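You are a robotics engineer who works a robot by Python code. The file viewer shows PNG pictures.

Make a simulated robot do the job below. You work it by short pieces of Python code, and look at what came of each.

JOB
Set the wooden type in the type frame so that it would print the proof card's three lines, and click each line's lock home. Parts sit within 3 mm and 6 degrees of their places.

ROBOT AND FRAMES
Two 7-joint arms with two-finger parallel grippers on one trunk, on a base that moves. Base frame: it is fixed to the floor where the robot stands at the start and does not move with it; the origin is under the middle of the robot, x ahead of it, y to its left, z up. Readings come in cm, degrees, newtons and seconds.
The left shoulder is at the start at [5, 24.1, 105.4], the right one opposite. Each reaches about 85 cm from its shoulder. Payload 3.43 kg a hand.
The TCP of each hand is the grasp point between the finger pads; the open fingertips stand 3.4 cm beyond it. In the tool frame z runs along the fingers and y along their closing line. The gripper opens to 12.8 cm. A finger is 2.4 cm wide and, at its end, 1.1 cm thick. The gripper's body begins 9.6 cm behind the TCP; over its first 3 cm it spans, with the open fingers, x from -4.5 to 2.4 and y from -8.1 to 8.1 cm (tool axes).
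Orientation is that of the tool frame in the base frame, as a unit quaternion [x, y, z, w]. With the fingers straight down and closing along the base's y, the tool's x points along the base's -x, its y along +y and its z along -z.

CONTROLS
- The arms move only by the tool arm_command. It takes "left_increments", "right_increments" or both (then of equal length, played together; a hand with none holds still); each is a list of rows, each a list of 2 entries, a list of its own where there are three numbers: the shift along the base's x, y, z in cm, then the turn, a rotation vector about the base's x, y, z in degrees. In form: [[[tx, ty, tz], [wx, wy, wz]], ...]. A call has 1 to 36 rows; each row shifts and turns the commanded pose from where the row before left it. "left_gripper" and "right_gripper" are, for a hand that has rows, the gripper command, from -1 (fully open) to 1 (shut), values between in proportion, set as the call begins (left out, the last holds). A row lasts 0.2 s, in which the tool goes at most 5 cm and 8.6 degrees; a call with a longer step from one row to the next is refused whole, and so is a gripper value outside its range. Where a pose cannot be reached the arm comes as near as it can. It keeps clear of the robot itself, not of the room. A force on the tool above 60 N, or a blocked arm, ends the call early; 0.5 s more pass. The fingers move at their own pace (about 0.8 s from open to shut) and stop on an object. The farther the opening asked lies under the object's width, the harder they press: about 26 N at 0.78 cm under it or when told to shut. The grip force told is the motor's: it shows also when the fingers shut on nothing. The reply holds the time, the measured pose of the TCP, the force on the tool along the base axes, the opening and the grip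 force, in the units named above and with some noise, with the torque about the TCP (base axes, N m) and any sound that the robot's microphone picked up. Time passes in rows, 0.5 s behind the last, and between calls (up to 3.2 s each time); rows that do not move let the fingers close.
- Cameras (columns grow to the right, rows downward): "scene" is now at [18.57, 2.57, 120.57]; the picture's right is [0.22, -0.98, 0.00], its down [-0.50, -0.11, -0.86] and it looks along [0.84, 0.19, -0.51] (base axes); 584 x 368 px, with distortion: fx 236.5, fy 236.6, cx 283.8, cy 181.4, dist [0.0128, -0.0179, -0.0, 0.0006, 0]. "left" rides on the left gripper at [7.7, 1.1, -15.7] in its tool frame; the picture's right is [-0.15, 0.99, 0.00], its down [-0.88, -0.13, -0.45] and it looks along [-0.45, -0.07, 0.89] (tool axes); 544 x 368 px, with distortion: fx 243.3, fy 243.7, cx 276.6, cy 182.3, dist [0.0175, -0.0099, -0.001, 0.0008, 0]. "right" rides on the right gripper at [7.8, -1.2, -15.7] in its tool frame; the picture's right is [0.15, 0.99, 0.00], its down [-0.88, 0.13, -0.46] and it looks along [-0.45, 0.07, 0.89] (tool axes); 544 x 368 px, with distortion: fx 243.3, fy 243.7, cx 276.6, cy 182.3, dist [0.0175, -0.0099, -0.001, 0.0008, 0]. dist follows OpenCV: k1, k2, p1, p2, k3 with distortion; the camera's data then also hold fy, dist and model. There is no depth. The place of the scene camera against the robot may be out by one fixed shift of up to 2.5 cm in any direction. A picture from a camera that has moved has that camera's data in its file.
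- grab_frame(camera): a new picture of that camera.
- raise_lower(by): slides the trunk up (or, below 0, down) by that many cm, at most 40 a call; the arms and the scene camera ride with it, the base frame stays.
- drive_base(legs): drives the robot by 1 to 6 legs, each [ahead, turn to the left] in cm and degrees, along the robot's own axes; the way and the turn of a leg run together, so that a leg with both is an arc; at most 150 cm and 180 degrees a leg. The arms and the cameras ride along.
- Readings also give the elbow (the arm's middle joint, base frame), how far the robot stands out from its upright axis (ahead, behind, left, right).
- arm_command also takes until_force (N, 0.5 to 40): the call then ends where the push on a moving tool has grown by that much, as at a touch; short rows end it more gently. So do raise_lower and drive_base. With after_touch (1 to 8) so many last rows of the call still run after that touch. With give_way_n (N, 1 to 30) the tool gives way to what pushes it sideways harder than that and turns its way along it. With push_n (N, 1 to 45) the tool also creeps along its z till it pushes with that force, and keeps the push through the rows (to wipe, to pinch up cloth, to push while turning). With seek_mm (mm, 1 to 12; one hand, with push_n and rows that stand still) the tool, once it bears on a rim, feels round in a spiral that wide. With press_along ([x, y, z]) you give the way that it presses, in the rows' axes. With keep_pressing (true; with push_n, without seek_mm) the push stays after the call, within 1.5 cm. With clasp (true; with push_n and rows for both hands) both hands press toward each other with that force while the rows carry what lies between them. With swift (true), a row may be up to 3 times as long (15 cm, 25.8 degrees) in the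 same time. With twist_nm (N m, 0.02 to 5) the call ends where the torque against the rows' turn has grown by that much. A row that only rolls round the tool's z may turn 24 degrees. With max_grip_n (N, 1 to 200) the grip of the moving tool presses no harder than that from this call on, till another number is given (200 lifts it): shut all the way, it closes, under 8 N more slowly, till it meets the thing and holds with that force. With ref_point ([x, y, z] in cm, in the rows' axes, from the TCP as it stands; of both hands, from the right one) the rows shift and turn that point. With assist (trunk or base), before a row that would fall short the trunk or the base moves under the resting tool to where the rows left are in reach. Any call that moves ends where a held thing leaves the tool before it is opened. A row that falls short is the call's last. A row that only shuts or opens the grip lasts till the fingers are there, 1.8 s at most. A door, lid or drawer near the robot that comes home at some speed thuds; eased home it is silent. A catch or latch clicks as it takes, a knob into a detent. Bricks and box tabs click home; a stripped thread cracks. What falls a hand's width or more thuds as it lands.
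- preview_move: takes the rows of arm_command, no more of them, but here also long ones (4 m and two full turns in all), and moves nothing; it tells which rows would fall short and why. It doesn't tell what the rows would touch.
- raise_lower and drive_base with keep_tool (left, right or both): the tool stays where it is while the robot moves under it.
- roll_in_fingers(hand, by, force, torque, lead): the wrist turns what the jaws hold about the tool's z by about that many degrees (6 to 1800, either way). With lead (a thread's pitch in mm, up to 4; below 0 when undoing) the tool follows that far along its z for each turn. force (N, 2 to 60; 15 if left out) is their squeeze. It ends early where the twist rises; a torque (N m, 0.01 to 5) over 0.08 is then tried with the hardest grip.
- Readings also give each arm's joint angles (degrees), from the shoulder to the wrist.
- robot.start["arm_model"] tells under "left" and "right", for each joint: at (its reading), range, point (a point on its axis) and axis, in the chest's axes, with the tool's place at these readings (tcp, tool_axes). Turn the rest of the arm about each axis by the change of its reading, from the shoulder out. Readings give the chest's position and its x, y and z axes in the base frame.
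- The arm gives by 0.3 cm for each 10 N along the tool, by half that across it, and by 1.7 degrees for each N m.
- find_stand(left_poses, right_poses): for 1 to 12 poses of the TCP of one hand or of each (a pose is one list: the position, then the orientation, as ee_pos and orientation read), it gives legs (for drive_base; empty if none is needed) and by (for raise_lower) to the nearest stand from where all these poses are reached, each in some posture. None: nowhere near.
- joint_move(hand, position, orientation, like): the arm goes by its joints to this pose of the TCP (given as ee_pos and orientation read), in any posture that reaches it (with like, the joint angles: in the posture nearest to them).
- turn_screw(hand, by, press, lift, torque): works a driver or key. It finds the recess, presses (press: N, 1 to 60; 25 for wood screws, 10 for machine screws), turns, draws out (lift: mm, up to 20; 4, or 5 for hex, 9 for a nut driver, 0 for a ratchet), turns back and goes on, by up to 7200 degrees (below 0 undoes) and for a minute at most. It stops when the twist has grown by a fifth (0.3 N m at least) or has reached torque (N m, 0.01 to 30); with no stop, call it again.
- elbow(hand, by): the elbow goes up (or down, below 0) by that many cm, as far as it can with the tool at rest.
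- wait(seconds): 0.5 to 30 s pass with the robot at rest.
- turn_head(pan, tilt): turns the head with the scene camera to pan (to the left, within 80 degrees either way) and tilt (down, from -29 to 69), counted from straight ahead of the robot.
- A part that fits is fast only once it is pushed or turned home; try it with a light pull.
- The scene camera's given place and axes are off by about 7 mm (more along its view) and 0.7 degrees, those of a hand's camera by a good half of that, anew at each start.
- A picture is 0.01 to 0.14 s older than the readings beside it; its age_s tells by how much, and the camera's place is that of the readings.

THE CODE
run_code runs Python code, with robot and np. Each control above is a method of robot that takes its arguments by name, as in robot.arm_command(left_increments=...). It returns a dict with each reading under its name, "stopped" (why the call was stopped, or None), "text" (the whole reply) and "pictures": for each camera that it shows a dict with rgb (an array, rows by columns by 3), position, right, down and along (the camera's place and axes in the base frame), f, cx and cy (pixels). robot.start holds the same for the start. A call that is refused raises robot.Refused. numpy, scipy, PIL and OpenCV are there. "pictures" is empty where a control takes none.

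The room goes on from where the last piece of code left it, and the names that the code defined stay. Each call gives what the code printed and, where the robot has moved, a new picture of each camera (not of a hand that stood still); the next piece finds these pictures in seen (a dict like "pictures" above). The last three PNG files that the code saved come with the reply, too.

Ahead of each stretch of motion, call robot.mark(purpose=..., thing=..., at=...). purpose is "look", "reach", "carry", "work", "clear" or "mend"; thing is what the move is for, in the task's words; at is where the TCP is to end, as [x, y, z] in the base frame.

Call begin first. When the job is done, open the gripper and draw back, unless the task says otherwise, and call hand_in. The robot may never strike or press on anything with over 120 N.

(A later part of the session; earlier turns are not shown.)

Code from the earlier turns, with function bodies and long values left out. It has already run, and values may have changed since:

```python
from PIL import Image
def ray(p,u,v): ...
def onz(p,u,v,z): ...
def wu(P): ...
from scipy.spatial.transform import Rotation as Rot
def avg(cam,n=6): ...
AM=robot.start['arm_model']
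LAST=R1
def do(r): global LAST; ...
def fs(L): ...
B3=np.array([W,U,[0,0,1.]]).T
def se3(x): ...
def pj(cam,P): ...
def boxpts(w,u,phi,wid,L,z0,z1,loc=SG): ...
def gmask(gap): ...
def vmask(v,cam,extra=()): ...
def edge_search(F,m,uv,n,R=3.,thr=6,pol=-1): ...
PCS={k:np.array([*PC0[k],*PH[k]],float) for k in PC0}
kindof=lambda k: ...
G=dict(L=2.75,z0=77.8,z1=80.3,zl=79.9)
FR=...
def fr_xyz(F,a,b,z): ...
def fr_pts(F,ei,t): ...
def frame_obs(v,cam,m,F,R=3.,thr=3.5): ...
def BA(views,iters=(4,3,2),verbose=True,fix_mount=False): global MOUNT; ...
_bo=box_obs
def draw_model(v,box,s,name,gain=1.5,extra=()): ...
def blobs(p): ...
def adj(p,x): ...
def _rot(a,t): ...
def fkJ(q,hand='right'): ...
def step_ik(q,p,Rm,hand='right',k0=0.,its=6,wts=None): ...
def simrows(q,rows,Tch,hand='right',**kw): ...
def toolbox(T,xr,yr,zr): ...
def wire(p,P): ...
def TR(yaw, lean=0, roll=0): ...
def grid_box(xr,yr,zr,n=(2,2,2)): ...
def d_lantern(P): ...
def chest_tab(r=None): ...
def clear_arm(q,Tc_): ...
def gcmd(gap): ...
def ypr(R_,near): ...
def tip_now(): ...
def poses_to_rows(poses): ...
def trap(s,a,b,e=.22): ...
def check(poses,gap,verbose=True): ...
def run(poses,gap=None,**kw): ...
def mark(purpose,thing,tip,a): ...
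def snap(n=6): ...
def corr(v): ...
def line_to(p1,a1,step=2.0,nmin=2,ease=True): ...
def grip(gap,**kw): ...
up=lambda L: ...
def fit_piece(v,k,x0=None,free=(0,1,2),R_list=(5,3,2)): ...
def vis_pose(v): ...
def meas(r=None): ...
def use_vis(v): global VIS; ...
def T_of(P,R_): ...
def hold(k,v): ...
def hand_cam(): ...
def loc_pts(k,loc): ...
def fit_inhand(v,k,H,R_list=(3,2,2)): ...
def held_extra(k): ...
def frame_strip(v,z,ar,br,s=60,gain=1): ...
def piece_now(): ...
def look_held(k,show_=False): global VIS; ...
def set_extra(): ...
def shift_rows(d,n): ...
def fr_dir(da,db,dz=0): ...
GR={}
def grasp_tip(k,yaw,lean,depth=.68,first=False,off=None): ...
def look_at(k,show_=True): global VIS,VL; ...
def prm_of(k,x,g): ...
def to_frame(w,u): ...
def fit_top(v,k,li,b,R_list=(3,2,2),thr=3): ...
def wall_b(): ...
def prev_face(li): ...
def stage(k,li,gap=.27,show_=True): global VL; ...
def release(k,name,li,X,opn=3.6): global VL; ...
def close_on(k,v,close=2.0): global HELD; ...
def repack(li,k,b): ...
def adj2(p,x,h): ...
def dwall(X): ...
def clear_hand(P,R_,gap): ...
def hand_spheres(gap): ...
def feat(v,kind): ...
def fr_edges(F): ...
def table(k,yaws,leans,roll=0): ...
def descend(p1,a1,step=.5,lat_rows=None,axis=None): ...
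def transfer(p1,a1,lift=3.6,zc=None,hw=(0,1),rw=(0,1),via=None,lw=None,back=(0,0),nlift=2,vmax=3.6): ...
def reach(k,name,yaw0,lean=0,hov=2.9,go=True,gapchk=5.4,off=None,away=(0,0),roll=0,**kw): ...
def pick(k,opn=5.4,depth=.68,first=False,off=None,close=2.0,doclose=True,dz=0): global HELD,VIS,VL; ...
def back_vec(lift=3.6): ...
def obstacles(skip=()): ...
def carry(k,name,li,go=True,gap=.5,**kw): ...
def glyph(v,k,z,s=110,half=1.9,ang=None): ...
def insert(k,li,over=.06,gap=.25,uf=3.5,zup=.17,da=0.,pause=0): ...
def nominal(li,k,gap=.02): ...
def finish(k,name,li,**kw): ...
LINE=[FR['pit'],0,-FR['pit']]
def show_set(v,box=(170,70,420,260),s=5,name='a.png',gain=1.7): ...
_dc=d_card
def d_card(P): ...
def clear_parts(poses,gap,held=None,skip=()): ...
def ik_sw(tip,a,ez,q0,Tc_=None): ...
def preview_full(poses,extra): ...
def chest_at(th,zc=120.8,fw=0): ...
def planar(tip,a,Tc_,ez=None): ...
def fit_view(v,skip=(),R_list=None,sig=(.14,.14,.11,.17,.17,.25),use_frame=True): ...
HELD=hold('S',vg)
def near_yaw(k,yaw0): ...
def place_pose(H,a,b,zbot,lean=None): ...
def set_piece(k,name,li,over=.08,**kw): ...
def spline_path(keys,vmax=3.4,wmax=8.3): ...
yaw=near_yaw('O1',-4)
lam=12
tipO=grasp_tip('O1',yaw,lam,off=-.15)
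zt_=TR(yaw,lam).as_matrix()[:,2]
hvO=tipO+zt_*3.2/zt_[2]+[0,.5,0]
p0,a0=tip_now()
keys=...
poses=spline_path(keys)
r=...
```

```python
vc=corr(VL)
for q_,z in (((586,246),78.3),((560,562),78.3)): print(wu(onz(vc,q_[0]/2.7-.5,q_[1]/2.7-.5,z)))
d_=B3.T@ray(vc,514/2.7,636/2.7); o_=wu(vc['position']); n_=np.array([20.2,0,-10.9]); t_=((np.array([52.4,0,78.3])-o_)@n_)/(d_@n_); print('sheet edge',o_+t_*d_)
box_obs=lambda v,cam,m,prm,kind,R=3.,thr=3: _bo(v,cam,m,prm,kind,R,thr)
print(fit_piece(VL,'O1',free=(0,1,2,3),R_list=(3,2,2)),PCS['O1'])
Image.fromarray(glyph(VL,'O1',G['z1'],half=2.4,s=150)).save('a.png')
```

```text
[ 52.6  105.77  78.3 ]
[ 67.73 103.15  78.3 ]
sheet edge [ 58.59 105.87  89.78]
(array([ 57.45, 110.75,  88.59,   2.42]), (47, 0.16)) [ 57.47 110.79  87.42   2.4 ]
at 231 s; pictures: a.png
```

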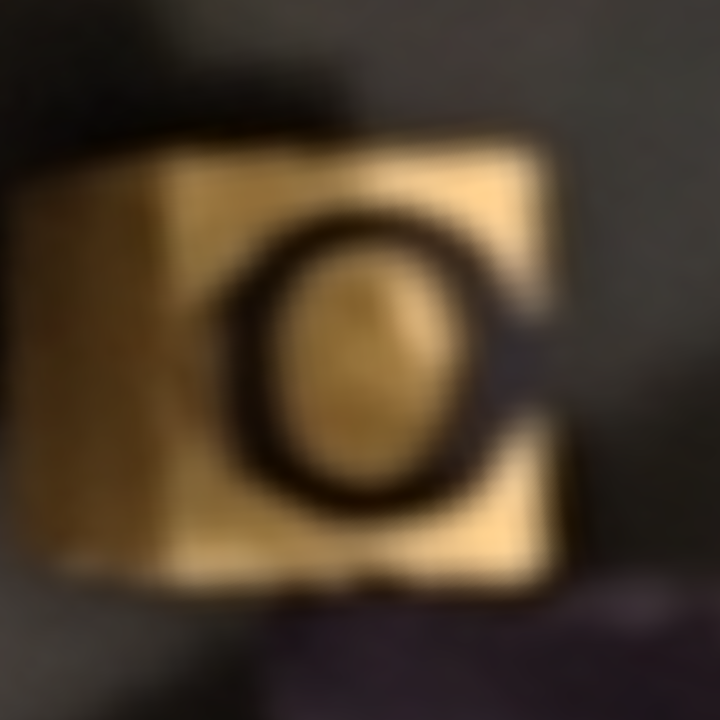

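```python
def d_card(P): 
    Q=P-np.array([0,0,.55]); Q=Q.copy(); Q[:,1]=np.where(Q[:,1]>95,Q[:,1]+.35,Q[:,1]); return _dc(Q)
PCS['O1'][:3]=[57.45,110.76,88.0]
print(pick('O1',opn=4.4,off=-.12,depth=.72))
```

```text
stop: None | tip [ 57.3  110.84  79.47] ang [-2.1  11.97 -0.06] | elbow [ 75.63 100.33 120.86] | q [  92.   20. -123.  122. -110.   73.  -16.] | gap 4.4 gf 0.1 | F [-1.16  0.5   1.3 ] | chest z 120.57
tip read [ 57.3  110.84  79.47] [-2.1  11.97 -0.06] seen [ 57.42 110.81  79.4 ] [-2.01 12.05 -0.02]
fit None | piece [ 57.36 110.69  87.8    2.4 ] (75, 0.12) | want tip [ 57.33 110.76  79.51]
grip: stop None tip [ 57.3  110.84  79.46] [-2.11 11.92  0.05] gap 2.68 gf 25.6 F [ 0.27  0.16 -0.4 ]
    left_mean force : [0.26, 0.03, 0.12]
    right_mean force : [0.06, -0.03, -0.02]
tip read [ 57.3  110.84  79.46] [-2.11 11.92  0.05] seen [ 57.42 110.8   79.39] [-2.02 12.05 -0.02]
held [0.29 0.   4.68] inhand [ 0.03 -0.01] {'L': (29, -0.07), 'R': (22, -0.2), 'near': (28, -0.53), 'far': (18, -0.53)}
True
at 235 s; pictures: scene, right, a.png, b.png
```

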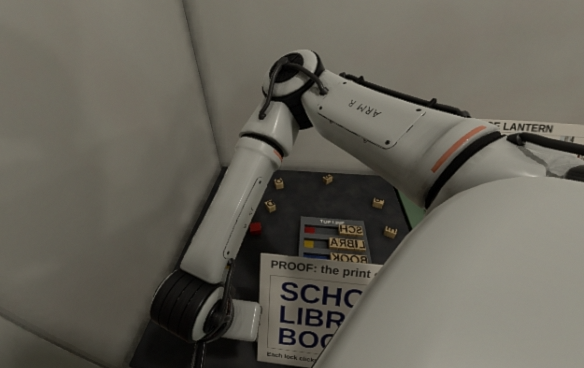

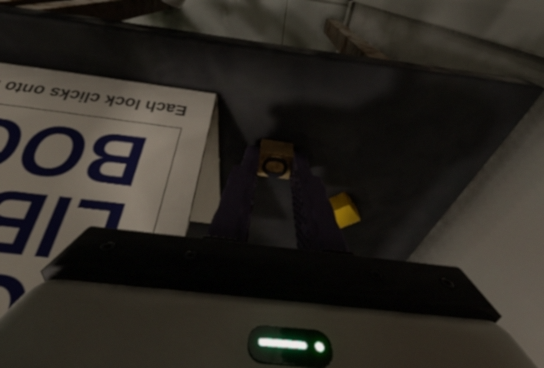

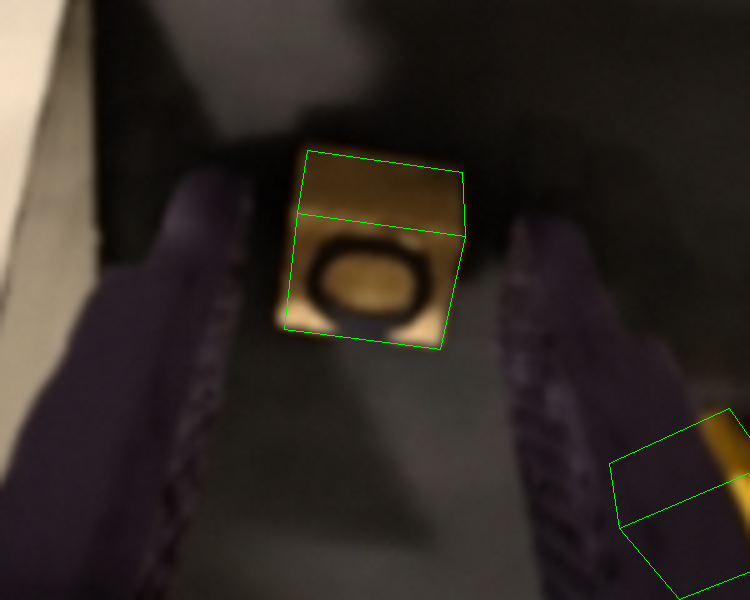

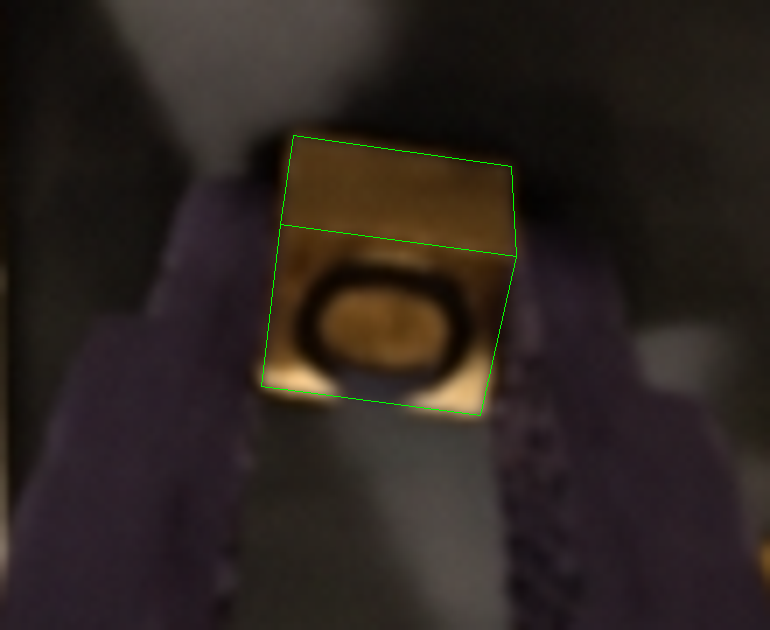

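```python
k='O1'; li=0
tip,a=place_pose(HELD,LINE[li],prev_face(li)+.5+PCS[k][3]/2,FR['zt']+1.25); p0,a0=tip_now()
keys=[(p0+[-.5,.7,2.8],a0),([55.9,113.4,87],a0),([63,114.8,90],[-20,12,0]),([76,106,89.5],[-58,12,0]),(tip+[-.3,1.5,2.6],a+[2,0,0]),(tip,a)]
poses=spline_path(keys); ok,mins,pv=check(poses,2.8); cp=clear_parts(poses,2.8,k); print(cp)
if ok and cp[0]>.4:
    mark('carry','type O',tip-[0,0,2.3],a); r=run(poses); v,X,rv,d=look_held(k)
    if not r['stopped'] and np.abs(d).max()<.2 and stage(k,li,show_=False):
        X,_=piece_now(); finish(k,'type O',li,over=.08,pause=int(abs(X[0]-LINE[li])>.06))
```

```text
20 rows {'wall': (8.7, 6), 'card': (1.8, 0), 'lant': (24.6, 19), 'awall': (8.6, 6), 'acard': (7.4, 0), 'alant': (6.7, 19), '-err': (-0.0, 19)} q_end [ 105.   82. -129.  113.  -99.   79.   -3.] elbow [ 79.16  68.11 120.84] | every row is in reach
(0.5, 'H', 19)
stop: None | tip [83.15 89.85 82.53] ang [-90.28  11.73  -0.12] | elbow [ 79.24  67.86 120.66] | q [ 101.   83. -125.  113.  -99.   80.   -4.] | gap 2.68 gf 25.9 | F [-0.66  0.31  0.1 ] | chest z 120.57
fit (array([ 0.07,  0.02,  0.08, -0.03,  0.03, -0.12]), 281, 0.16) inhand [ 0.06 -0.02] {'L': (29, 0.03), 'R': (29, -0.29), 'near': (28, -0.34), 'far': (2, -0.47)} 
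  piece a,b,zbot [ 4.53  0.   81.16] rot [0.24 0.12 0.46]
stop: None | tip [82.86 89.75 81.47] ang [-90.91  12.24   0.  ] | elbow [ 79.36  68.36 120.63] | q [ 100.   82. -125.  113. -100.   78.   -3.] | gap 2.68 gf 25.6 | F [ 0.52 -0.32  0.7 ] | chest z 120.57
fit (array([ 0.02, -0.02,  0.04, -0.03,  0.05, -0.01]), 280, 0.17) inhand [ 0.07 -0.02] {'L': (29, 0.06), 'R': (29, -0.31), 'near': (28, -0.36), 'far': (0, None)} 
  piece a,b,zbot [ 4.43 -0.23 80.11] rot [-0.24  0.03 -0.07]
rows 11 slide from row 9 b -0.23 -> -0.53
stop: None | tip [83.02 89.35 80.25] ang [-90.77  12.14   0.03] | elbow [ 79.47  68.46 120.21] | q [  98.   82. -126.  112. -101.   76.   -2.] | gap 2.68 gf 25.6 | F [ 1.02 -0.5  -1.2 ] | chest z 120.57
fit (array([-0.06,  0.  , -0.01, -0.02,  0.12, -0.05]), 284, 0.16) inhand [-0.13 -0.01] {'L': (28, 0.01), 'R': (29, -0.29), 'near': (18, -1.27), 'far': (25, -0.56)} 
  piece a,b,zbot [ 4.46 -0.46 78.89] rot [-0.14 -0.07 -0.03]
  nominal -0.45
grip: stop None tip [82.82 89.45 80.34] [-90.82  11.55   0.12] gap 3.6 gf 0.0 F [ 0.11 -0.63 -0.3 ]
    left_mean force : [-0.06, 0.15, 0.08]
    right_mean force : [0.48, -0.55, 0.27]
tip read [82.82 89.45 80.34] [-90.82  11.55   0.12] seen [82.89 89.36 80.21] [-90.83  11.66   0.09]
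at 244 s; pictures: scene, right, a.png
```

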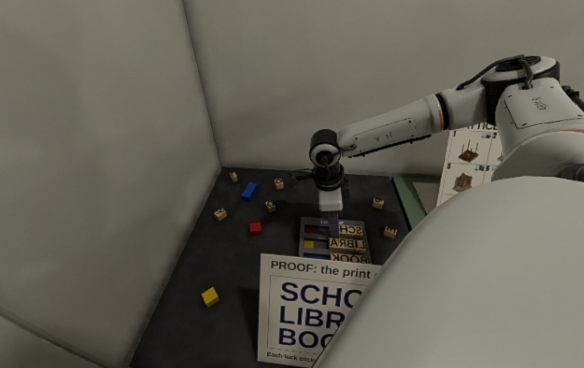

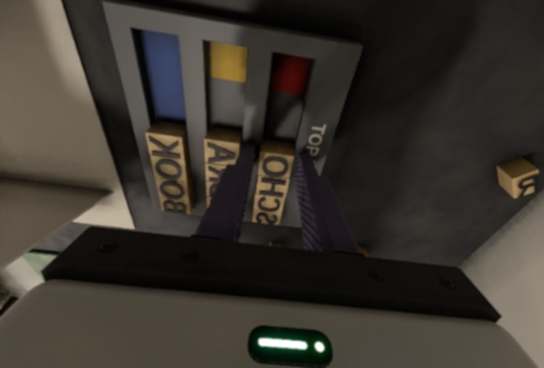

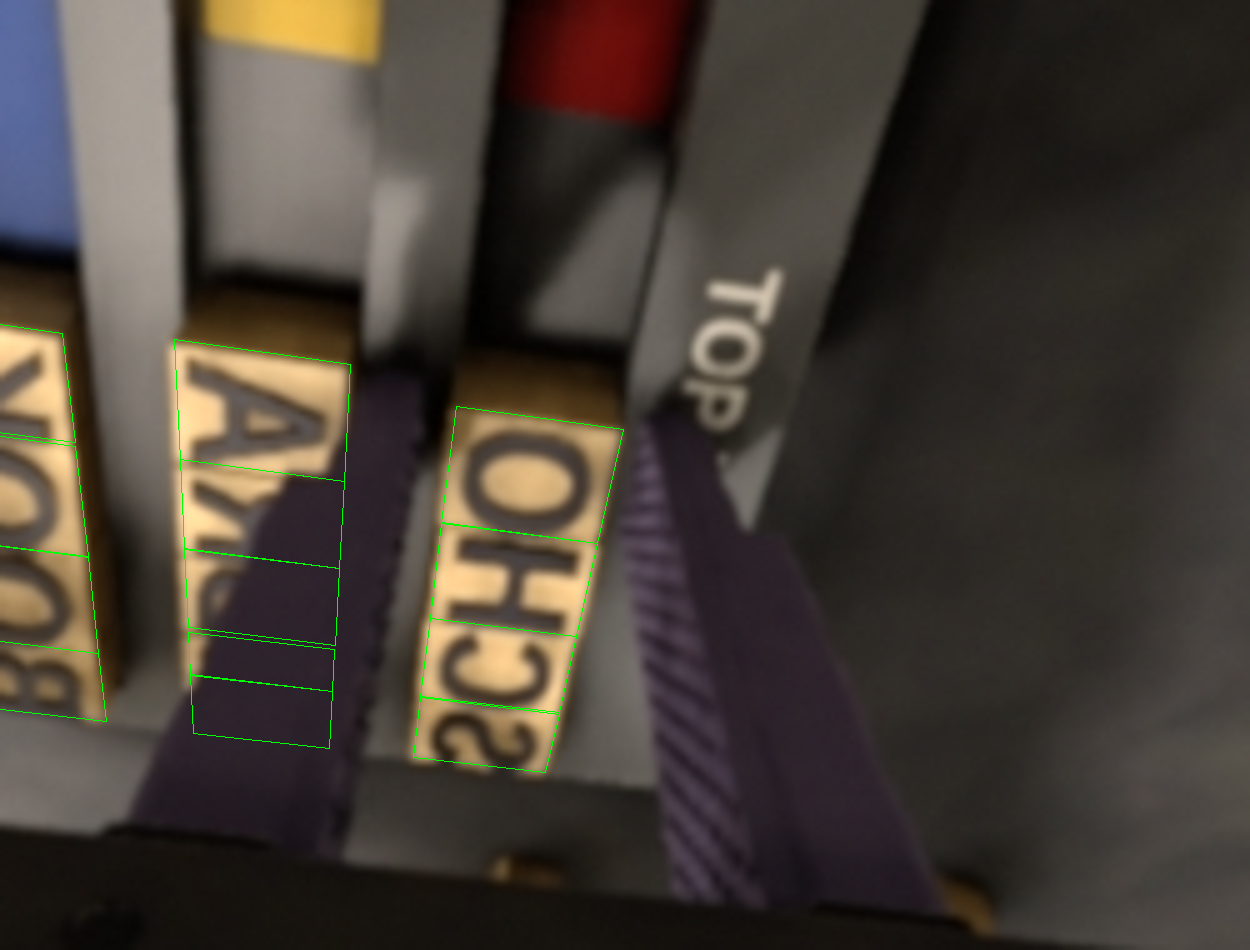

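```python
if reach('O4','type O',-69,0,lw=(0,.7),hw=(0,.95),gapchk=5.2): print(pick('O4',opn=5.2))
```

```text
14 rows {'wall': (3.5, 13), 'card': (11.1, 0), 'lant': (24.0, 0), 'awall': (4.5, 13), 'acard': (14.4, 13), 'alant': (5.9, 1), '-err': (-0.0, 13)} q_end [  87.   47. -114.   44.  -72.   71.  -62.] elbow [ 81.64  86.93 118.54] | every row is in reach
  at grip (3.5, 13) (11.1, 0) every row is in reach
stop: None | tip [101.95 106.9   82.22] ang [-69.65   0.24  -0.27] | elbow [ 81.51  87.09 118.2 ] | q [  86.   47. -111.   43.  -74.   72.  -62.] | gap 3.6 gf 0.0 | F [-0.14 -0.01 -0.4 ] | chest z 120.83
tip read [101.95 106.9   82.22] [-69.65   0.24  -0.27] seen [101.96 106.87  82.24] [-69.5    0.29  -0.39]
fit (array([ 0.06,  0.04, -0.07, -0.05,  0.02,  0.07]), 316, 0.08) | piece O4 [101.95 106.85  20.73   2.37] (57, 0.13) was [101.94 106.84  20.71   2.4 ]
stop: None | tip [101.9  107.18  79.51] ang [-69.08  -0.26   0.02] | elbow [ 81.24  87.98 116.64] | q [  81.   45. -110.   40.  -73.   69.  -64.] | gap 5.17 gf 0.1 | F [-0.49 -0.1   0.2 ] | chest z 120.83
tip read [101.9  107.18  79.51] [-69.08  -0.26   0.02] seen [101.96 107.02  79.37] [-69.05  -0.14   0.08]
fit (array([-0.04,  0.11,  0.07, -0.01,  0.03,  0.  ]), 302, 0.09) | piece [101.92 106.85  20.46   2.38] (84, 0.13) | want tip [101.89 106.99  79.3 ]
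grip: stop None tip [101.89 107.21  79.51] [-69.08  -0.15   0.63] gap 2.73 gf 18.6 F [-0.9  -0.27  0.3 ]
    left_mean force : [0.2, 0.08, -0.09]
    right_mean force : [-0.04, 0.03, -0.54]
tip read [101.89 107.21  79.51] [-69.08  -0.15   0.63] seen [101.94 107.06  79.29] [-68.97  -0.1    0.54]
held [-0.2   0.    4.62] inhand [0.03 0.  ] {'L': (28, -0.22), 'R': (20, 0.25), 'near': (27, -0.33), 'far': (28, -0.43)}
True
at 249 s; pictures: scene, right, a.png, b.png
```

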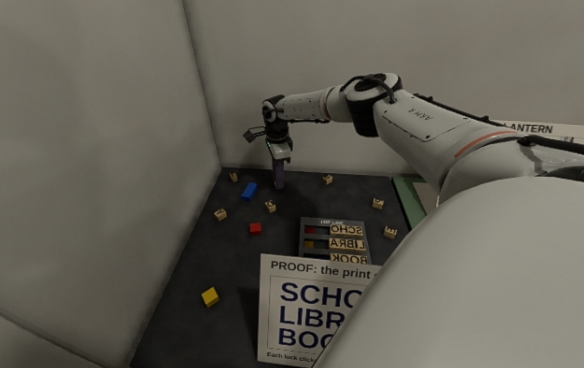

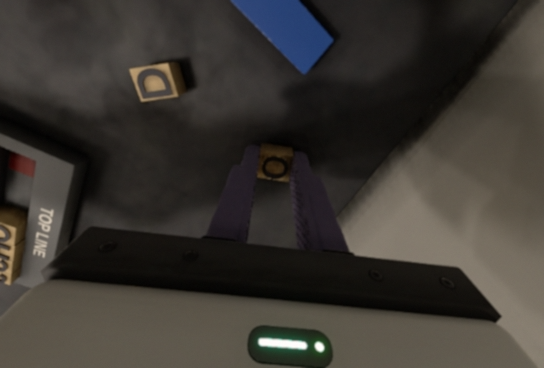

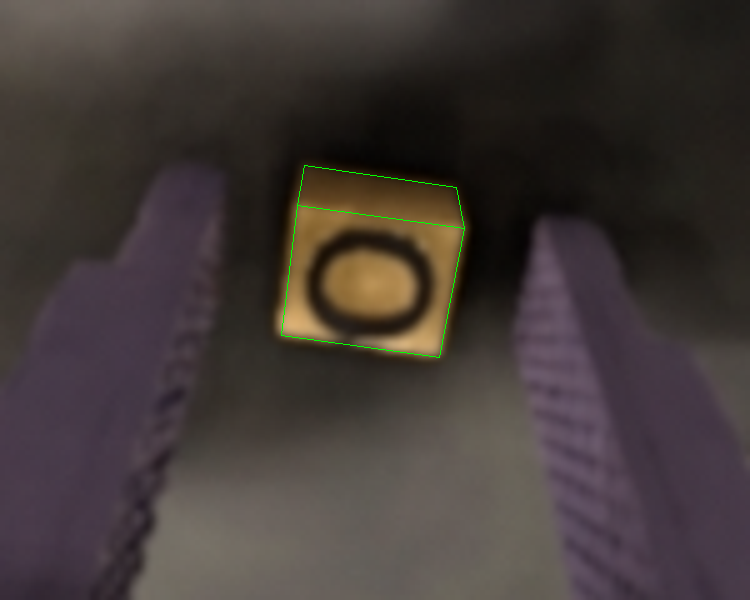

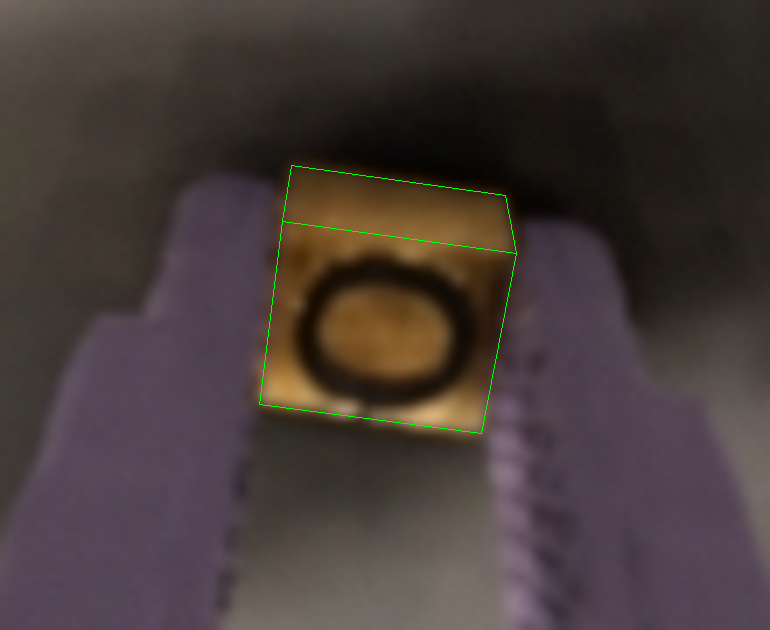

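```python
set_piece('O4','type O',0,over=.02,back=(-.8,-.3))
```

```text
14 rows {'wall': (3.8, 0), 'card': (12.5, 13), 'lant': (23.5, 13), 'awall': (5.1, 0), 'acard': (14.1, 0), 'alant': (5.2, 12), '-err': (-0.0, 13)} q_end [  97.   89. -120.  116. -100.   70.   -6.] elbow [ 77.41  65.01 120.11] | every row is in reach
  parts (0.5, 'O1', 13)
stop: None | tip [83.04 92.36 82.33] ang [-90.9   -0.04  -0.11] | elbow [ 77.61  65.08 120.12] | q [  93.   89. -116.  116. -100.   70.   -6.] | gap 2.71 gf 25.1 | F [-0.22  0.06  0.4 ] | chest z 120.97
fit (array([ 0.06,  0.09, -0.04,  0.07,  0.07, -0.04]), 255, 0.2) inhand [ 0.07 -0.02] {'L': (28, 0.36), 'R': (28, -0.19), 'near': (27, -0.48), 'far': (13, -0.67)} 
  piece a,b,zbot [ 4.47  2.33 80.99] rot [-0.07  0.19 -0.33]
stop: None | tip [83.04 92.28 81.44] ang [-90.54  -0.04  -0.11] | elbow [ 77.7   65.05 120.11] | q [  92.   89. -117.  115. -101.   68.   -7.] | gap 2.71 gf 25.7 | F [-0.18 -0.51 -0.7 ] | chest z 120.97
fit (array([ 0.04, -0.01,  0.03, -0.01,  0.04, -0.  ]), 247, 0.17) inhand [ 0.05 -0.02] {'L': (28, 0.44), 'R': (28, -0.22), 'near': (27, -0.64), 'far': (17, -0.88)} 
  piece a,b,zbot [ 4.45  2.29 80.22] rot [-0.17  0.15  0.2 ]
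rows 11 slide from row 9 b 2.29 -> 1.95
stop: None | tip [83.1  92.12 80.17] ang [-91.15  -0.22   0.08] | elbow [ 77.84  65.2  119.92] | q [  90.   88. -118.  114. -102.   65.   -6.] | gap 2.71 gf 25.7 | F [0.03 0.64 0.5 ] | chest z 120.97
fit (array([-0.11,  0.02,  0.03, -0.03, -0.19,  0.08]), 249, 0.19) inhand [-0.01 -0.02] {'L': (28, 0.29), 'R': (28, -0.19), 'near': (26, -0.31), 'far': (3, 1.58)} 
  piece a,b,zbot [ 4.51  2.03 78.89] rot [-0.02 -0.19 -0.19]
  nominal 1.97
grip: stop None tip [83.08 92.1  80.17] [-91.15  -0.11   0.04] gap 3.61 gf 0.0 F [ 0.27 -0.9   1.  ]
    left_mean force : [-0.08, 0.13, 0.23]
    right_mean force : [0.21, -0.22, -0.02]
tip read [83.08 92.1  80.17] [-91.15  -0.11   0.04] seen [82.98 92.01 80.1 ] [-91.03  -0.06   0.01]
at 257 s; pictures: scene, right, a.png
```

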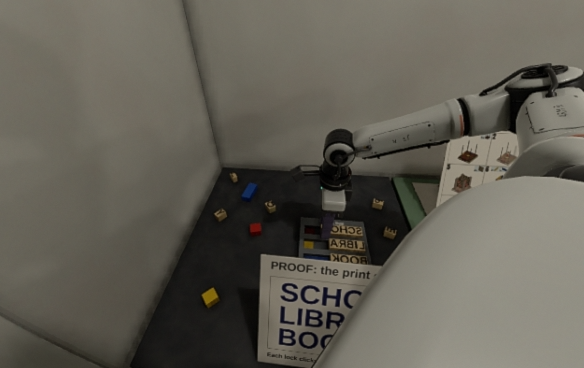

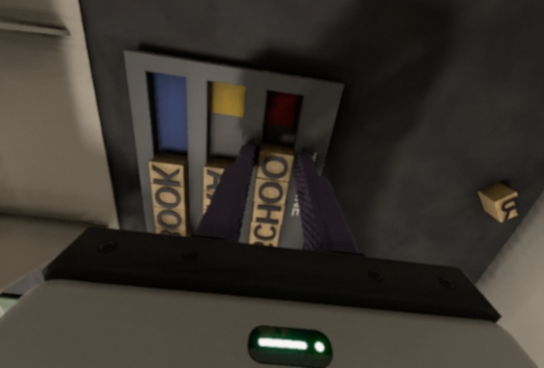

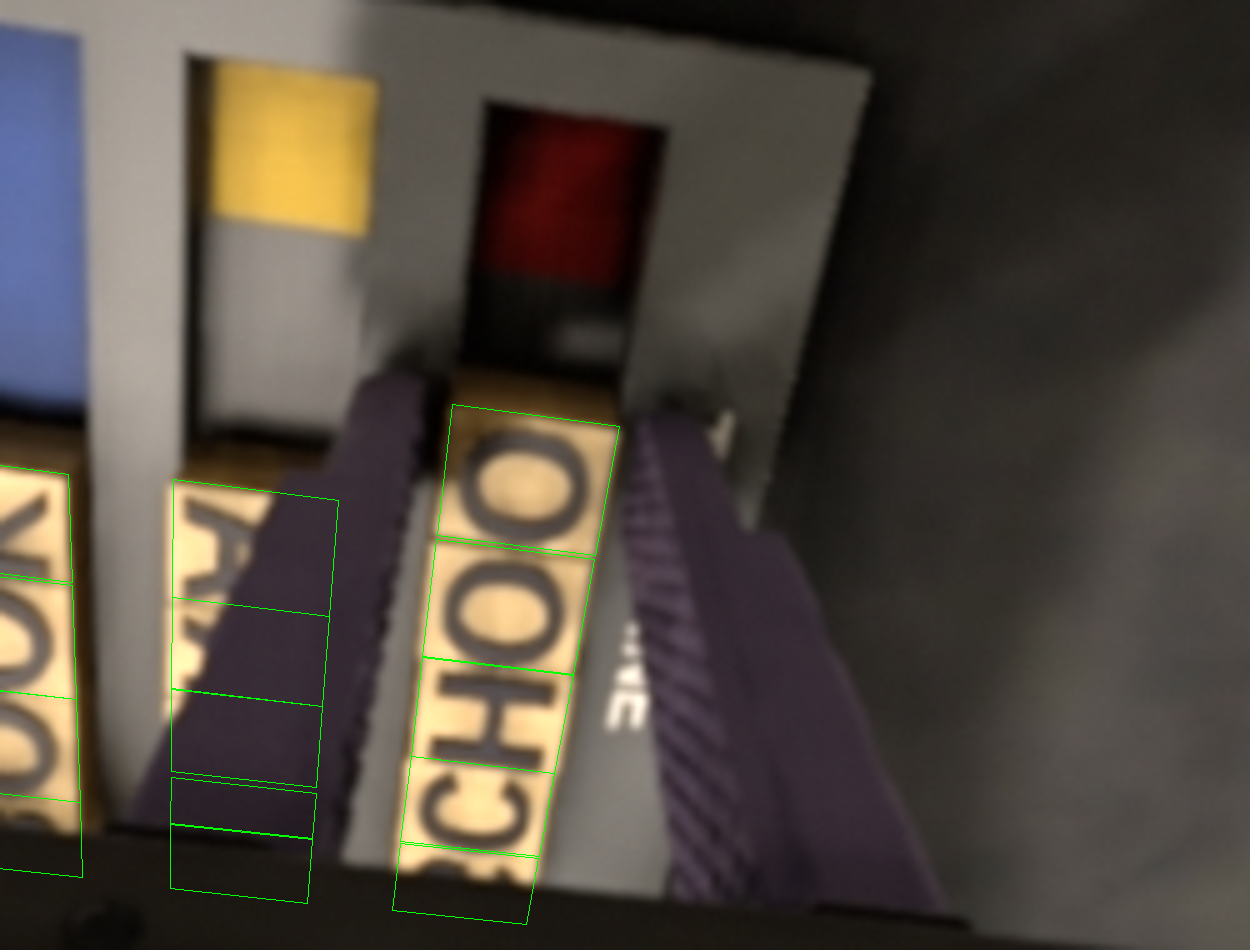

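```python
from PIL import Image
s=avg('scene',4); Image.fromarray(np.clip(s['rgb'],0,255).astype(np.uint8)).resize((1168,736),Image.LANCZOS).save('a.png')
s=avg('right',4); Image.fromarray(np.clip(s['rgb']*1.3,0,255).astype(np.uint8)).resize((1088,736),Image.LANCZOS).save('b.png')
```

```text
at 257 s; pictures: a.png, b.png
```

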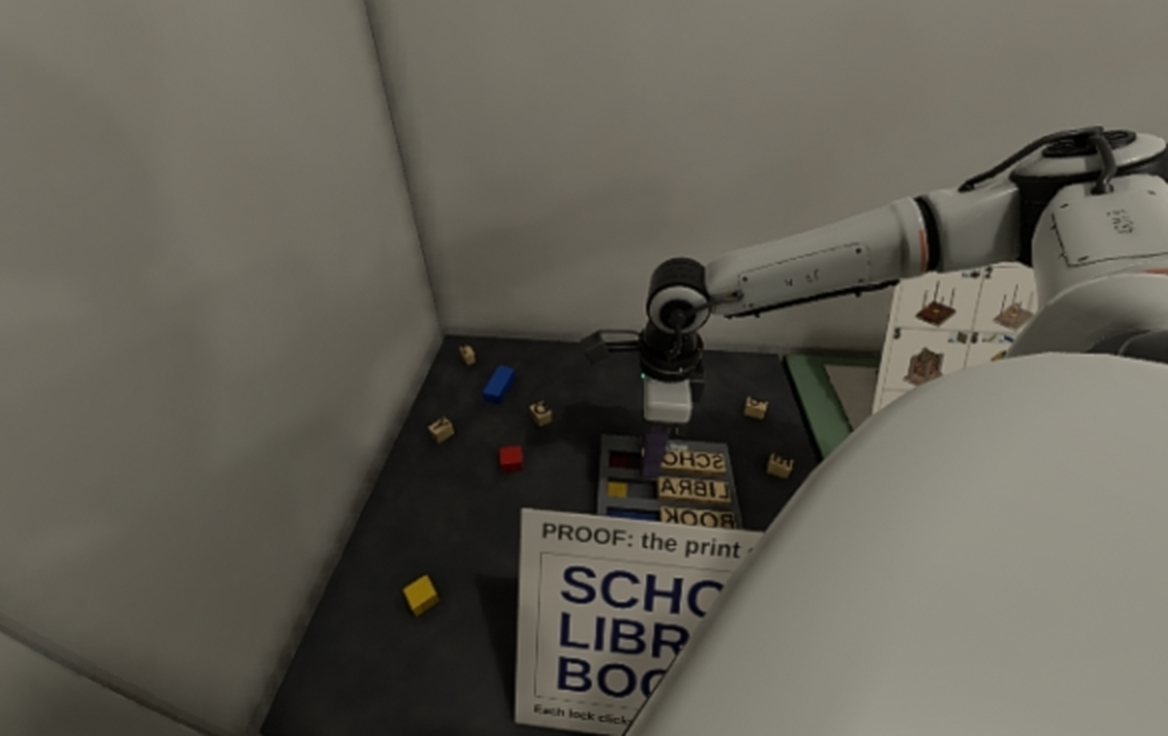

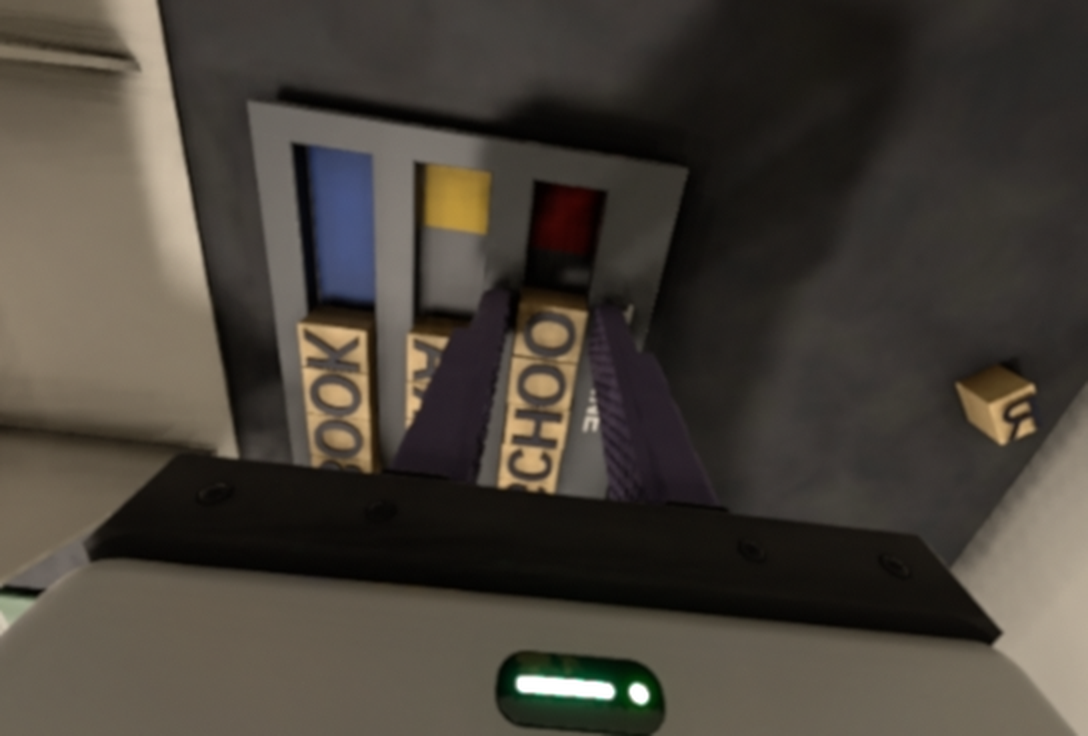

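```python
print(np.array(AM['right']['range']))
def job(nm,tip,a,ths=(54.3,62,70,78,85),zc=120.8,gap=5.2,ez=None):
    R_=TR(*a); c_=clear_hand(np.array(tip)-3.4*R_.as_matrix()[:,2],R_,gap)
    print(nm,np.round(tip,1),a,'wall %.1f card %.1f'%(c_['wall'],c_['card']))
    for th in ths:
        q,d=planar(tip,a,chest_at(th,zc),ez)
        if q is None: print('    th',th,'d %.1f'%d); continue
        ca,el=clear_arm(q,chest_at(th,zc)); print('    th',th,'d %.1f'%d,np.round(q),{k:round(v,1) for k,v in ca.items()},np.round(el))
job('L2 pick',grasp_tip('L2',125,0),[-235,0,-4],ths=(70,78,82,85,90))
job('L2 place',fr_xyz(FR,4.5,4.5,80.1),[-90,0,-4],gap=3.6)
for ln in (6,10,14,18): job('R2 pick',grasp_tip('R2',42,ln),[42,ln,0])
job('R2 place',fr_xyz(FR,0,2.6,80.3),[-90,10,0],gap=3.6)
job('Y pick',grasp_tip('Y',-129,-14),[-129,-14,0])
job('Y place',fr_xyz(FR,0,4.6,80.3),[-90,-14,0],gap=3.6)
job('blue pick',grasp_tip('blue',-12,0),[-12,0,0])
job('blue place',fr_xyz(FR,-4.5,4.5,80.1),[-90,0,0],gap=3.6)
job('yellow pick',grasp_tip('yellow',-138,0),[-138,0,0])
job('yellow place',fr_xyz(FR,0,6.5,80.1),[-90,0,0],gap=3.6)
```

```text
[ 103.   82. -130.  109.  -93.   64.  -10.] {'awall': 21.6, 'acard': 15.5, 'alant': 6.7} [ 79.  68. 121.]
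    th 62 d 36.9 [  75.   97. -103.  113.  -96.   64.  -11.] {'awall': 21.6, 'acard': 15.5, 'alant': 6.7} [ 79.  68. 121.]
    th 70 d 35.5 [  85.  111. -114.  117.  -98.   64.  -14.] {'awall': 21.6, 'acard': 15.5, 'alant': 7.0} [ 77.  69. 121.]
    th 78 d 34.7 [  87.  126. -117.  118.  -99.   65.  -19.] {'awall': 21.6, 'acard': 15.5, 'alant': 7.8} [ 75.  69. 121.]
    th 85 d 34.8 [  88.  138. -118.  118.  -99.   65.  -24.] {'awall': 21.6, 'acard': 15.4, 'alant': 9.0} [ 73.  70. 121.]
R2 pick [105.4  89.8  79.4] [42, 6, 0] wall 1.5 card 31.8
    th 54.3 d 54.7 [  97.   71. -133.   61.  -67.   54.  174.] {'awall': 3.2, 'acard': 15.5, 'alant': 9.3} [ 81.  74. 121.]
    th 62 d 53.3 [ 115.   85. -149.   66.  -72.   54.  175.] {'awall': 3.2, 'acard': 15.4, 'alant': 9.2} [ 81.  74. 121.]
    th 70 d 52.5 [  77.   99. -111.   69.  -74.   54.  173.] {'awall': 3.2, 'acard': 15.4, 'alant': 9.7} [ 81.  74. 121.]
    th 78 d 52.3 [  85.  111. -118.   70.  -74.   54.  169.] {'awall': 3.2, 'acard': 15.4, 'alant': 10.6} [ 80.  76. 121.]
    th 85 d 52.7 [  86.  121. -120.   68.  -72.   54.  165.] {'awall': 3.2, 'acard': 15.4, 'alant': 11.9} [ 79.  77. 121.]
R2 pick [105.4  89.8  79.5] [42, 10, 0] wall 2.2 card 30.9
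    th 54.3 d 53.3 [  98.   76. -133.   66.  -72.   50.  177.] {'awall': 4.6, 'acard': 15.5, 'alant': 8.0} [ 81.  72. 121.]
    th 62 d 51.9 [-15.  92. -18.  71. -75.  50. 177.] {'awall': 4.6, 'acard': 15.4, 'alant': 8.0} [ 80.  72. 121.]
    th 70 d 51.2 [  81.  103. -114.   74.  -77.   50.  175.] {'awall': 4.6, 'acard': 15.4, 'alant': 8.5} [ 80.  72. 121.]
    th 78 d 51.1 [  85.  115. -118.   74.  -76.   50.  170.] {'awall': 4.6, 'acard': 15.4, 'alant': 9.5} [ 79.  74. 121.]
    th 85 d 51.7 [  87.  124. -120.   72.  -74.   50.  165.] {'awall': 4.6, 'acard': 15.5, 'alant': 10.7} [ 78.  76. 121.]
R2 pick [105.4  89.8  79.6] [42, 14, 0] wall 2.8 card 29.9
    th 54.3 d 51.9 [ 101.   79. -134.   71.  -76.   45.  179.] {'awall': 5.9, 'acard': 15.5, 'alant': 6.8} [ 80.  70. 121.]
    th 62 d 50.7 [ 56.  93. -88.  76. -78.  45. 179.] {'awall': 5.9, 'acard': 15.5, 'alant': 6.9} [ 80.  70. 121.]
    th 70 d 50.0 [  83.  106. -115.   78.  -79.   45.  176.] {'awall': 5.9, 'acard': 15.5, 'alant': 7.5} [ 79.  71. 121.]
    th 78 d 50.1 [  86.  118. -118.   78.  -78.   45.  171.] {'awall': 5.9, 'acard': 15.5, 'alant': 8.4} [ 78.  72. 121.]
    th 85 d 50.7 [  87.  128. -120.   76.  -75.   46.  165.] {'awall': 5.9, 'acard': 15.5, 'alant': 9.6} [ 77.  74. 121.]
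R2 pick [105.5  89.8  79.7] [42, 18, 0] wall 3.3 card 29.1
    th 54.3 d 50.7 [ 105.   82. -139.   75.  -79.   40.  182.] {'awall': 7.2, 'acard': 15.5, 'alant': 5.8} [ 79.  68. 121.]
    th 62 d 49.5 [  72.   96. -104.   79.  -81.   40.  180.] {'awall': 7.2, 'acard': 15.5, 'alant': 6.0} [ 79.  68. 121.]
    th 70 d 49.0 [  84.  109. -117.   81.  -81.   41.  176.] {'awall': 7.2, 'acard': 15.5, 'alant': 6.6} [ 78.  70. 121.]
    th 78 d 49.1 [  86.  121. -119.   81.  -78.   41.  171.] {'awall': 7.2, 'acard': 15.5, 'alant': 7.5} [ 77.  71. 121.]
    th 85 d 49.8 [  87.  131. -121.   79.  -75.   41.  164.] {'awall': 7.2, 'acard': 15.5, 'alant': 8.7} [ 76.  73. 121.]
R2 place [78.5 92.5 80.3] [-90, 10, 0] wall 24.4 card 7.4
    th 54.3 d 34.7 [  98.   77. -128.  118. -102.   73.    7.] {'awall': 24.8, 'acard': 11.6, 'alant': 7.6} [ 80.  71. 121.]
    th 62 d 32.4 [  40.   92.  -71.  123. -105.   73.    7.] {'awall': 25.0, 'acard': 11.6, 'alant': 7.6} [ 80.  71. 121.]
    th 70 d 30.6 [  83.  107. -116.  127. -108.   74.    4.] {'awall': 26.2, 'acard': 11.6, 'alant': 7.7} [ 79.  71. 121.]
    th 78 d 29.5 [  86.  123. -120.  130. -111.   74.   -0.] {'awall': 28.0, 'acard': 11.6, 'alant': 8.1} [ 76.  71. 121.]
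    th 85 d 29.2 [  87.  136. -121.  130. -113.   74.   -6.] {'awall': 28.0, 'acard': 11.6, 'alant': 9.1} [ 74.  71. 121.]
Y pick [ 87.1 123.3  79.6] [-129, -14, 0] wall 2.0 card 18.5
    th 54.3 d 51.1 [  92.   36. -124.   74.  -89.   48.   44.] {'awall': 7.2, 'acard': 15.5, 'alant': 22.9} [ 80.  92. 121.]
    th 62 d 48.2 [  93.   51. -123.   83.  -96.   50.   49.] {'awall': 7.2, 'acard': 15.4, 'alant': 23.1} [ 82.  92. 121.]
    th 70 d 45.4 [  94.   65. -124.   92. -102.   51.   52.] {'awall': 7.2, 'acard': 15.5, 'alant': 23.7} [ 84.  92. 121.]
    th 78 d 43.0 [ 100.   79. -129.   98. -106.   51.   53.] {'awall': 7.2, 'acard': 15.5, 'alant': 24.3} [ 84.  92. 121.]
    th 85 d 41.3 [  45.   93.  -75.  103. -108.   51.   53.] {'awall': 7.2, 'acard': 15.5, 'alant': 24.4} [ 84.  92. 121.]
Y place [78.5 94.5 80.3] [-90, -14, 0] wall 27.0 card 7.4
    th 54.3 d 31.7 [  73.   97. -105.  125. -107.   49.   -4.] {'awall': 28.0, 'acard': 11.4, 'alant': 4.5} [ 75.  62. 121.]
    th 62 d 30.2 [  84.  111. -118.  128. -109.   49.   -8.] {'awall': 28.0, 'acard': 11.4, 'alant': 5.0} [ 74.  62. 121.]
    th 70 d 29.3 [  87.  127. -122.  130. -108.   49.  -14.] {'awall': 28.0, 'acard': 11.4, 'alant': 6.2} [ 71.  63. 121.]
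    th 78 d 29.3 [  87.  143. -123.  130. -106.   50.  -23.] {'awall': 28.0, 'acard': 11.1, 'alant': 8.0} [ 68.  64. 121.]
    th 85 d 29.9 [  88.  156. -123.  129. -103.   51.  -32.] {'awall': 28.0, 'acard': 10.5, 'alant': 9.8} [ 65.  65. 121.]
blue pick [ 97.4 116.2  79.1] [-12, 0, 0] wall 8.1 card 24.5
    th 54.3 d 59.8 [  92.   17. -181.   33.   -0.   59. -131.] {'awall': 9.3, 'acard': 15.0, 'alant': 27.0} [ 76. 100. 120.]
    th 62 d 57.2 [  94.   43. -140.   49.  -53.   58. -113.] {'awall': 9.1, 'acard': 15.4, 'alant': 25.1} [ 81.  96. 121.]
    th 70 d 54.8 [  95.   61. -132.   60.  -67.   59. -106.] {'awall': 9.1, 'acard': 15.5, 'alant': 24.9} [ 83.  94. 121.]
    th 78 d 52.9 [  99.   77. -133.   68.  -74.   60. -104.] {'awall': 9.1, 'acard': 15.5, 'alant': 25.3} [ 84.  94. 121.]
    th 85 d 51.7 [ -21.   92.  -11.   72.  -77.   60. -104.] {'awall': 9.1, 'acard': 15.5, 'alant': 25.7} [ 84.  94. 121.]
blue place [74.  94.5 80.1] [-90, 0, 0] wall 26.0 card 3.1
    th 54.3 d 29.8 [ 104.   82. -136.  129. -110.   64.   15.] {'awall': 25.8, 'acard': 8.1, 'alant': 6.7} [ 79.  68. 121.]
    th 62 d 27.7 [  73.   97. -107.  134. -114.   64.   14.] {'awall': 26.4, 'acard': 8.1, 'alant': 6.7} [ 79.  68. 121.]
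    th 70 d 26.1 [  84.  113. -121.  137. -117.   65.   10.] {'awall': 28.2, 'acard': 8.1, 'alant': 6.9} [ 77.  68. 121.]
    th 78 d 25.2 [  87.  130. -125.  139. -119.   65.    3.] {'awall': 31.0, 'acard': 8.1, 'alant': 7.9} [ 74.  68. 121.]
    th 85 d 25.1 [  87.  145. -126.  139. -119.   65.   -5.] {'awall': 29.8, 'acard': 8.1, 'alant': 9.9} [ 70.  68. 121.]
yellow pick [ 63.  118.3  79.1] [-138, 0, 0] wall 4.1 card 6.1
    th 54.3 d 41.5 [  92.   28. -120.  102.  -95.   61.   87.] {'awall': 7.2, 'acard': 8.0, 'alant': 25.5} [ 78.  97. 121.]
    th 62 d 38.5 [  92.   39. -121.  110.  -99.   61.   93.] {'awall': 7.2, 'acard': 8.2, 'alant': 26.6} [ 80.  98. 121.]
    th 70 d 35.3 [  93.   50. -123.  117. -103.   62.   97.] {'awall': 7.2, 'acard': 8.3, 'alant': 28.2} [ 82. 100. 121.]
    th 78 d 32.3 [  94.   63. -127.  124. -108.   62.  101.] {'awall': 7.2, 'acard': 8.5, 'alant': 30.0} [ 83. 101. 121.]
    th 85 d 29.9 [  98.   74. -132.  129. -112.   62.  102.] {'awall': 7.2, 'acard': 8.5, 'alant': 31.4} [ 83. 101. 121.]
yellow place [78.6 96.4 80.1] [-90, 0, 0] wall 24.0 card 7.5
    th 54.3 d 34.3 [ 100.   79. -129.  119. -104.   64.    7.] {'awall': 25.1, 'acard': 11.7, 'alant': 7.2} [ 80.  70. 121.]
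    th 62 d 32.1 [  62.   94.  -93.  124. -107.   64.    6.] {'awall': 25.5, 'acard': 11.7, 'alant': 7.2} [ 80.  70. 121.]
    th 70 d 30.3 [  84.  109. -116.  128. -109.   64.    3.] {'awall': 26.8, 'acard': 11.7, 'alant': 7.3} [ 78.  70. 121.]
    th 78 d 29.3 [  87.  125. -120.  130. -111.   64.   -2.] {'awall': 27.9, 'acard': 11.7, 'alant': 7.9} [ 76.  70. 121.]
    th 85 d 29.1 [  87.  138. -121.  131. -111.   64.   -8.] {'awall': 27.9, 'acard': 11.7, 'alant': 9.1} [ 73.  70. 121.]
at 257 s; pictures: none, as the robot has not moved
```

```python
print(np.array(AM['right']['range']).tolist())
job('L2 pick',grasp_tip('L2',125,0),[-235,0,-4],ths=(70,74,78,82,85,90))
job('L2 pick',grasp_tip('L2',125,0),[-235,0,-4],ths=(74,78,82,85),zc=117)
for ro in (-8,-4,0,4,8):
    print(ro,[ (ln,round(clear_hand(grasp_tip('L2',125,ln)-3.4*TR(125,ln,ro).as_matrix()[:,2],TR(125,ln,ro),4.6)['wall'],1), round(np.linalg.norm(grasp_tip('L2',125,ln)-27*TR(125,ln,ro).as_matrix()[:,2]-(chest_at(78)@[5,-24.1,0,1])[:3]),1)) for ln in (-8,-4,0,4,8)])
print(robot.start['text'][:1500])
```

```text
[[-66.0, 170.0], [-23.0, 147.0], [-147.0, 147.0], [2.0, 144.0], [-164.0, 164.0], [-115.0, 115.0], [-172.0, 172.0]]
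L2 pick [104.7 122.9  79.3] [-235, 0, -4] wall 0.5 card 34.9
    th 70 d 62.4
    th 74 d 61.3
    th 78 d 60.4 [  92.   46. -181.   31.    0.   56.   86.] {'awall': 3.8, 'acard': 14.9, 'alant': 32.6} [ 80. 107. 119.]
    th 82 d 59.6 [  95.   52. -184.   35.    0.   54.   85.] {'awall': 3.5, 'acard': 15.3, 'alant': 33.9} [ 80. 108. 120.]
    th 85 d 59.0 [  97.   61. -171.   38.  -18.   53.   90.] {'awall': 3.4, 'acard': 15.4, 'alant': 34.2} [ 81. 107. 121.]
    th 90 d 58.4 [ 101.   74. -159.   42.  -39.   54.   95.] {'awall': 3.4, 'acard': 15.5, 'alant': 34.6} [ 82. 106. 121.]
L2 pick [104.7 122.9  79.3] [-235, 0, -4] wall 0.5 card 34.9
    th 74 d 60.5
    th 78 d 59.6 [  95.   56. -149.   34.  -40.   62.   98.] {'awall': 3.4, 'acard': 11.7, 'alant': 30.3} [ 82. 104. 117.]
    th 82 d 58.7 [  96.   66. -138.   40.  -55.   63.  102.] {'awall': 3.4, 'acard': 11.7, 'alant': 30.4} [ 83. 103. 117.]
    th 85 d 58.2 [  98.   73. -135.   43.  -60.   63.  103.] {'awall': 3.4, 'acard': 11.7, 'alant': 30.7} [ 83. 102. 117.]
-8 [(-8, 1.9, np.float64(58.5)), (-4, 2.5, np.float64(58.5)), (0, 1.6, np.float64(58.6)), (4, 0.8, np.float64(58.7)), (8, 0.0, np.float64(59.0))]
-4 [(-8, 0.9, np.float64(60.3)), (-4, 1.3, np.float64(60.3)), (0, 0.5, np.float64(60.4)), (4, -0.3, np.float64(60.5)), (8, -1.1, np.float64(60.7))]
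0 [(-8, -0.2, np.float64(62.1)), (-4, 0.2, np.float64(62.1)), (0, -0.7, np.float64(62.2)), (4, -1.5, np.float64(62.3)), (8, -2.3, np.float64(62.5))]
4 [(-8, -1.3, np.float64(63.9)), (-4, -1.0, np.float64(63.9)), (0, -1.8, np.float64(64.0)), (4, -2.6, np.float64(64.2)), (8, -3.4, np.float64(64.4))]
8 [(-8, -2.4, np.float64(65.8)), (-4, -2.2, np.float64(65.8)), (0, -3.0, np.float64(65.9)), (4, -3.8, np.float64(66.0)), (8, -4.6, np.float64(66.2))]
time_s: 0.0
left_ee_pos: [49.43, 24.02, 100.02]
left_orientation: [-0.001, 1.0, -0.001, 0.0]
left_force: [1.0, 0.4, 0.7]
left_torque: [0.03, 0.02, -0.01]
left_finger_gap: 12.8
left_grasp_force: 0.1
left_joint angles: [114.5, 41.0, -93.5, 83.9, -72.6, 104.4, -135.4]
left_elbow: [27.24, 42.86, 115.67]
right_ee_pos: [39.0, -20.48, 104.29]
right_orientation: [0.0, 1.0, 0.0, 0.0]
right_force: [0.8, 0.7, -0.7]
right_torque: [-0.02, 0.02, 0.01]
right_finger_gap: 12.82
right_grasp_force: 0.0
right_joint angles: [111.5, 44.4, -74.2, 103.4, -65.9, 115.2, -113.3]
right_elbow: [26.71, -44.34, 114.56]
trunk travel left (down, up): [-22.5, 17.6]
robot x, y, heading: [-0.15, -0.15, 0.1]
stands out: [54.3, 28.0, 49.4, 51.2]
chest position: [0.02, -0.01, 105.42]
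chest axes: [[1.0, 0.0, 0.0], [0.0, 1.0, 0.0], [0.0, 0.0, 1.0]]
head pan, tilt: [12.5, 30.9]
at 257 s; pictures: none, as the robot has not moved
```

```python
def emu_turn(dth,poses,dz=0):
    Tc_=chest_tab(); c=np.r_[wu(LAST['robot x, y, heading'][:2]+[0])[:2],0]
    out=[]
    t,a=tip_now(); t=t+[0,0,4]; out.append((t,a))
    def tf(tip,a,f=1):
        Rz=Rot.from_euler('z',-dth*f,degrees=True); return Rz.apply(np.array(tip)-c)+c-[0,0,dz*f],np.array(a,float)-[dth*f,0,0]
    for f in (.33,.66,1): out.append(tf(t,a,f))
    out+=[tf(*p) for p in poses]
    return robot.preview_move(right_increments=poses_to_rows(out))['text'],len(out)
def seg(p0,p1,n): return [(np.array(p0[0])*(1-s)+np.array(p1[0])*s,np.array(p0[1],float)*(1-s)+np.array(p1[1],float)*s) for s in np.arange(1,n+1)/n]
print(wu(LAST['robot x, y, heading'][:2]+[0]))
for yo in (0,-4,-7,-10):
  for ro in (-3,-5):
    o=[]
    for ln in (-6,-3,0):
        a=[125+yo,ln,ro]; R_=TR(*a); tp=grasp_tip('L2',125+yo,ln); o.append((ln,round(clear_hand(tp-3.4*R_.as_matrix()[:,2],R_,4.6)['wall'],1),round(float(np.linalg.norm(tp-27*R_.as_matrix()[:,2]-(chest_at(80)@[5,-24.1,0,1])[:3])),1)))
    print(yo,ro,o)
t,a=tip_now(); st=(t+[0,0,4],a)
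aL=[-241,-2,-5]; gL=grasp_tip('L2',119,-2); hL=(gL+[-.3,-.2,3],aL); pl=(fr_xyz(FR,4.5,4.5,80.1),[-90,-2,0]); hp=(pl[0]+[0,0,4],pl[1])
for dth in (23,26,29,32):
  for dz in (0,-3):
    print(dth,dz,emu_turn(dth,seg(st,hL,8)+[(gL,aL),hL]+seg(hL,hp,8)+[pl],dz))
```

```text
[28.34 91.37  0.  ]
0 -3 [(-6, 1.4, 60.3), (-3, 0.8, 60.3), (0, 0.2, 60.4)]
0 -5 [(-6, 1.9, 59.4), (-3, 1.4, 59.4), (0, 0.8, 59.5)]
-4 -3 [(-6, 1.2, 60.4), (-3, 1.3, 60.4), (0, 0.7, 60.4)]
-4 -5 [(-6, 1.7, 59.5), (-3, 1.9, 59.5), (0, 1.3, 59.5)]
-7 -3 [(-6, 1.1, 60.5), (-3, 1.6, 60.4), (0, 1.1, 60.3)]
-7 -5 [(-6, 1.5, 59.6), (-3, 2.3, 59.5), (0, 1.7, 59.4)]
-10 -3 [(-6, 1.0, 60.7), (-3, 2.0, 60.5), (0, 1.5, 60.3)]
-10 -5 [(-6, 1.4, 59.8), (-3, 2.5, 59.6), (0, 2.2, 59.4)]
23 0 ('every row is in reach', 23)
23 -3 ('every row is in reach', 23)
26 0 ('every row is in reach', 23)
26 -3 ('every row is in reach', 23)
29 0 ('every row is in reach', 23)
29 -3 ('every row is in reach', 23)
32 0 ('every row is in reach', 23)
32 -3 ('every row is in reach', 23)
at 257 s; pictures: scene
```

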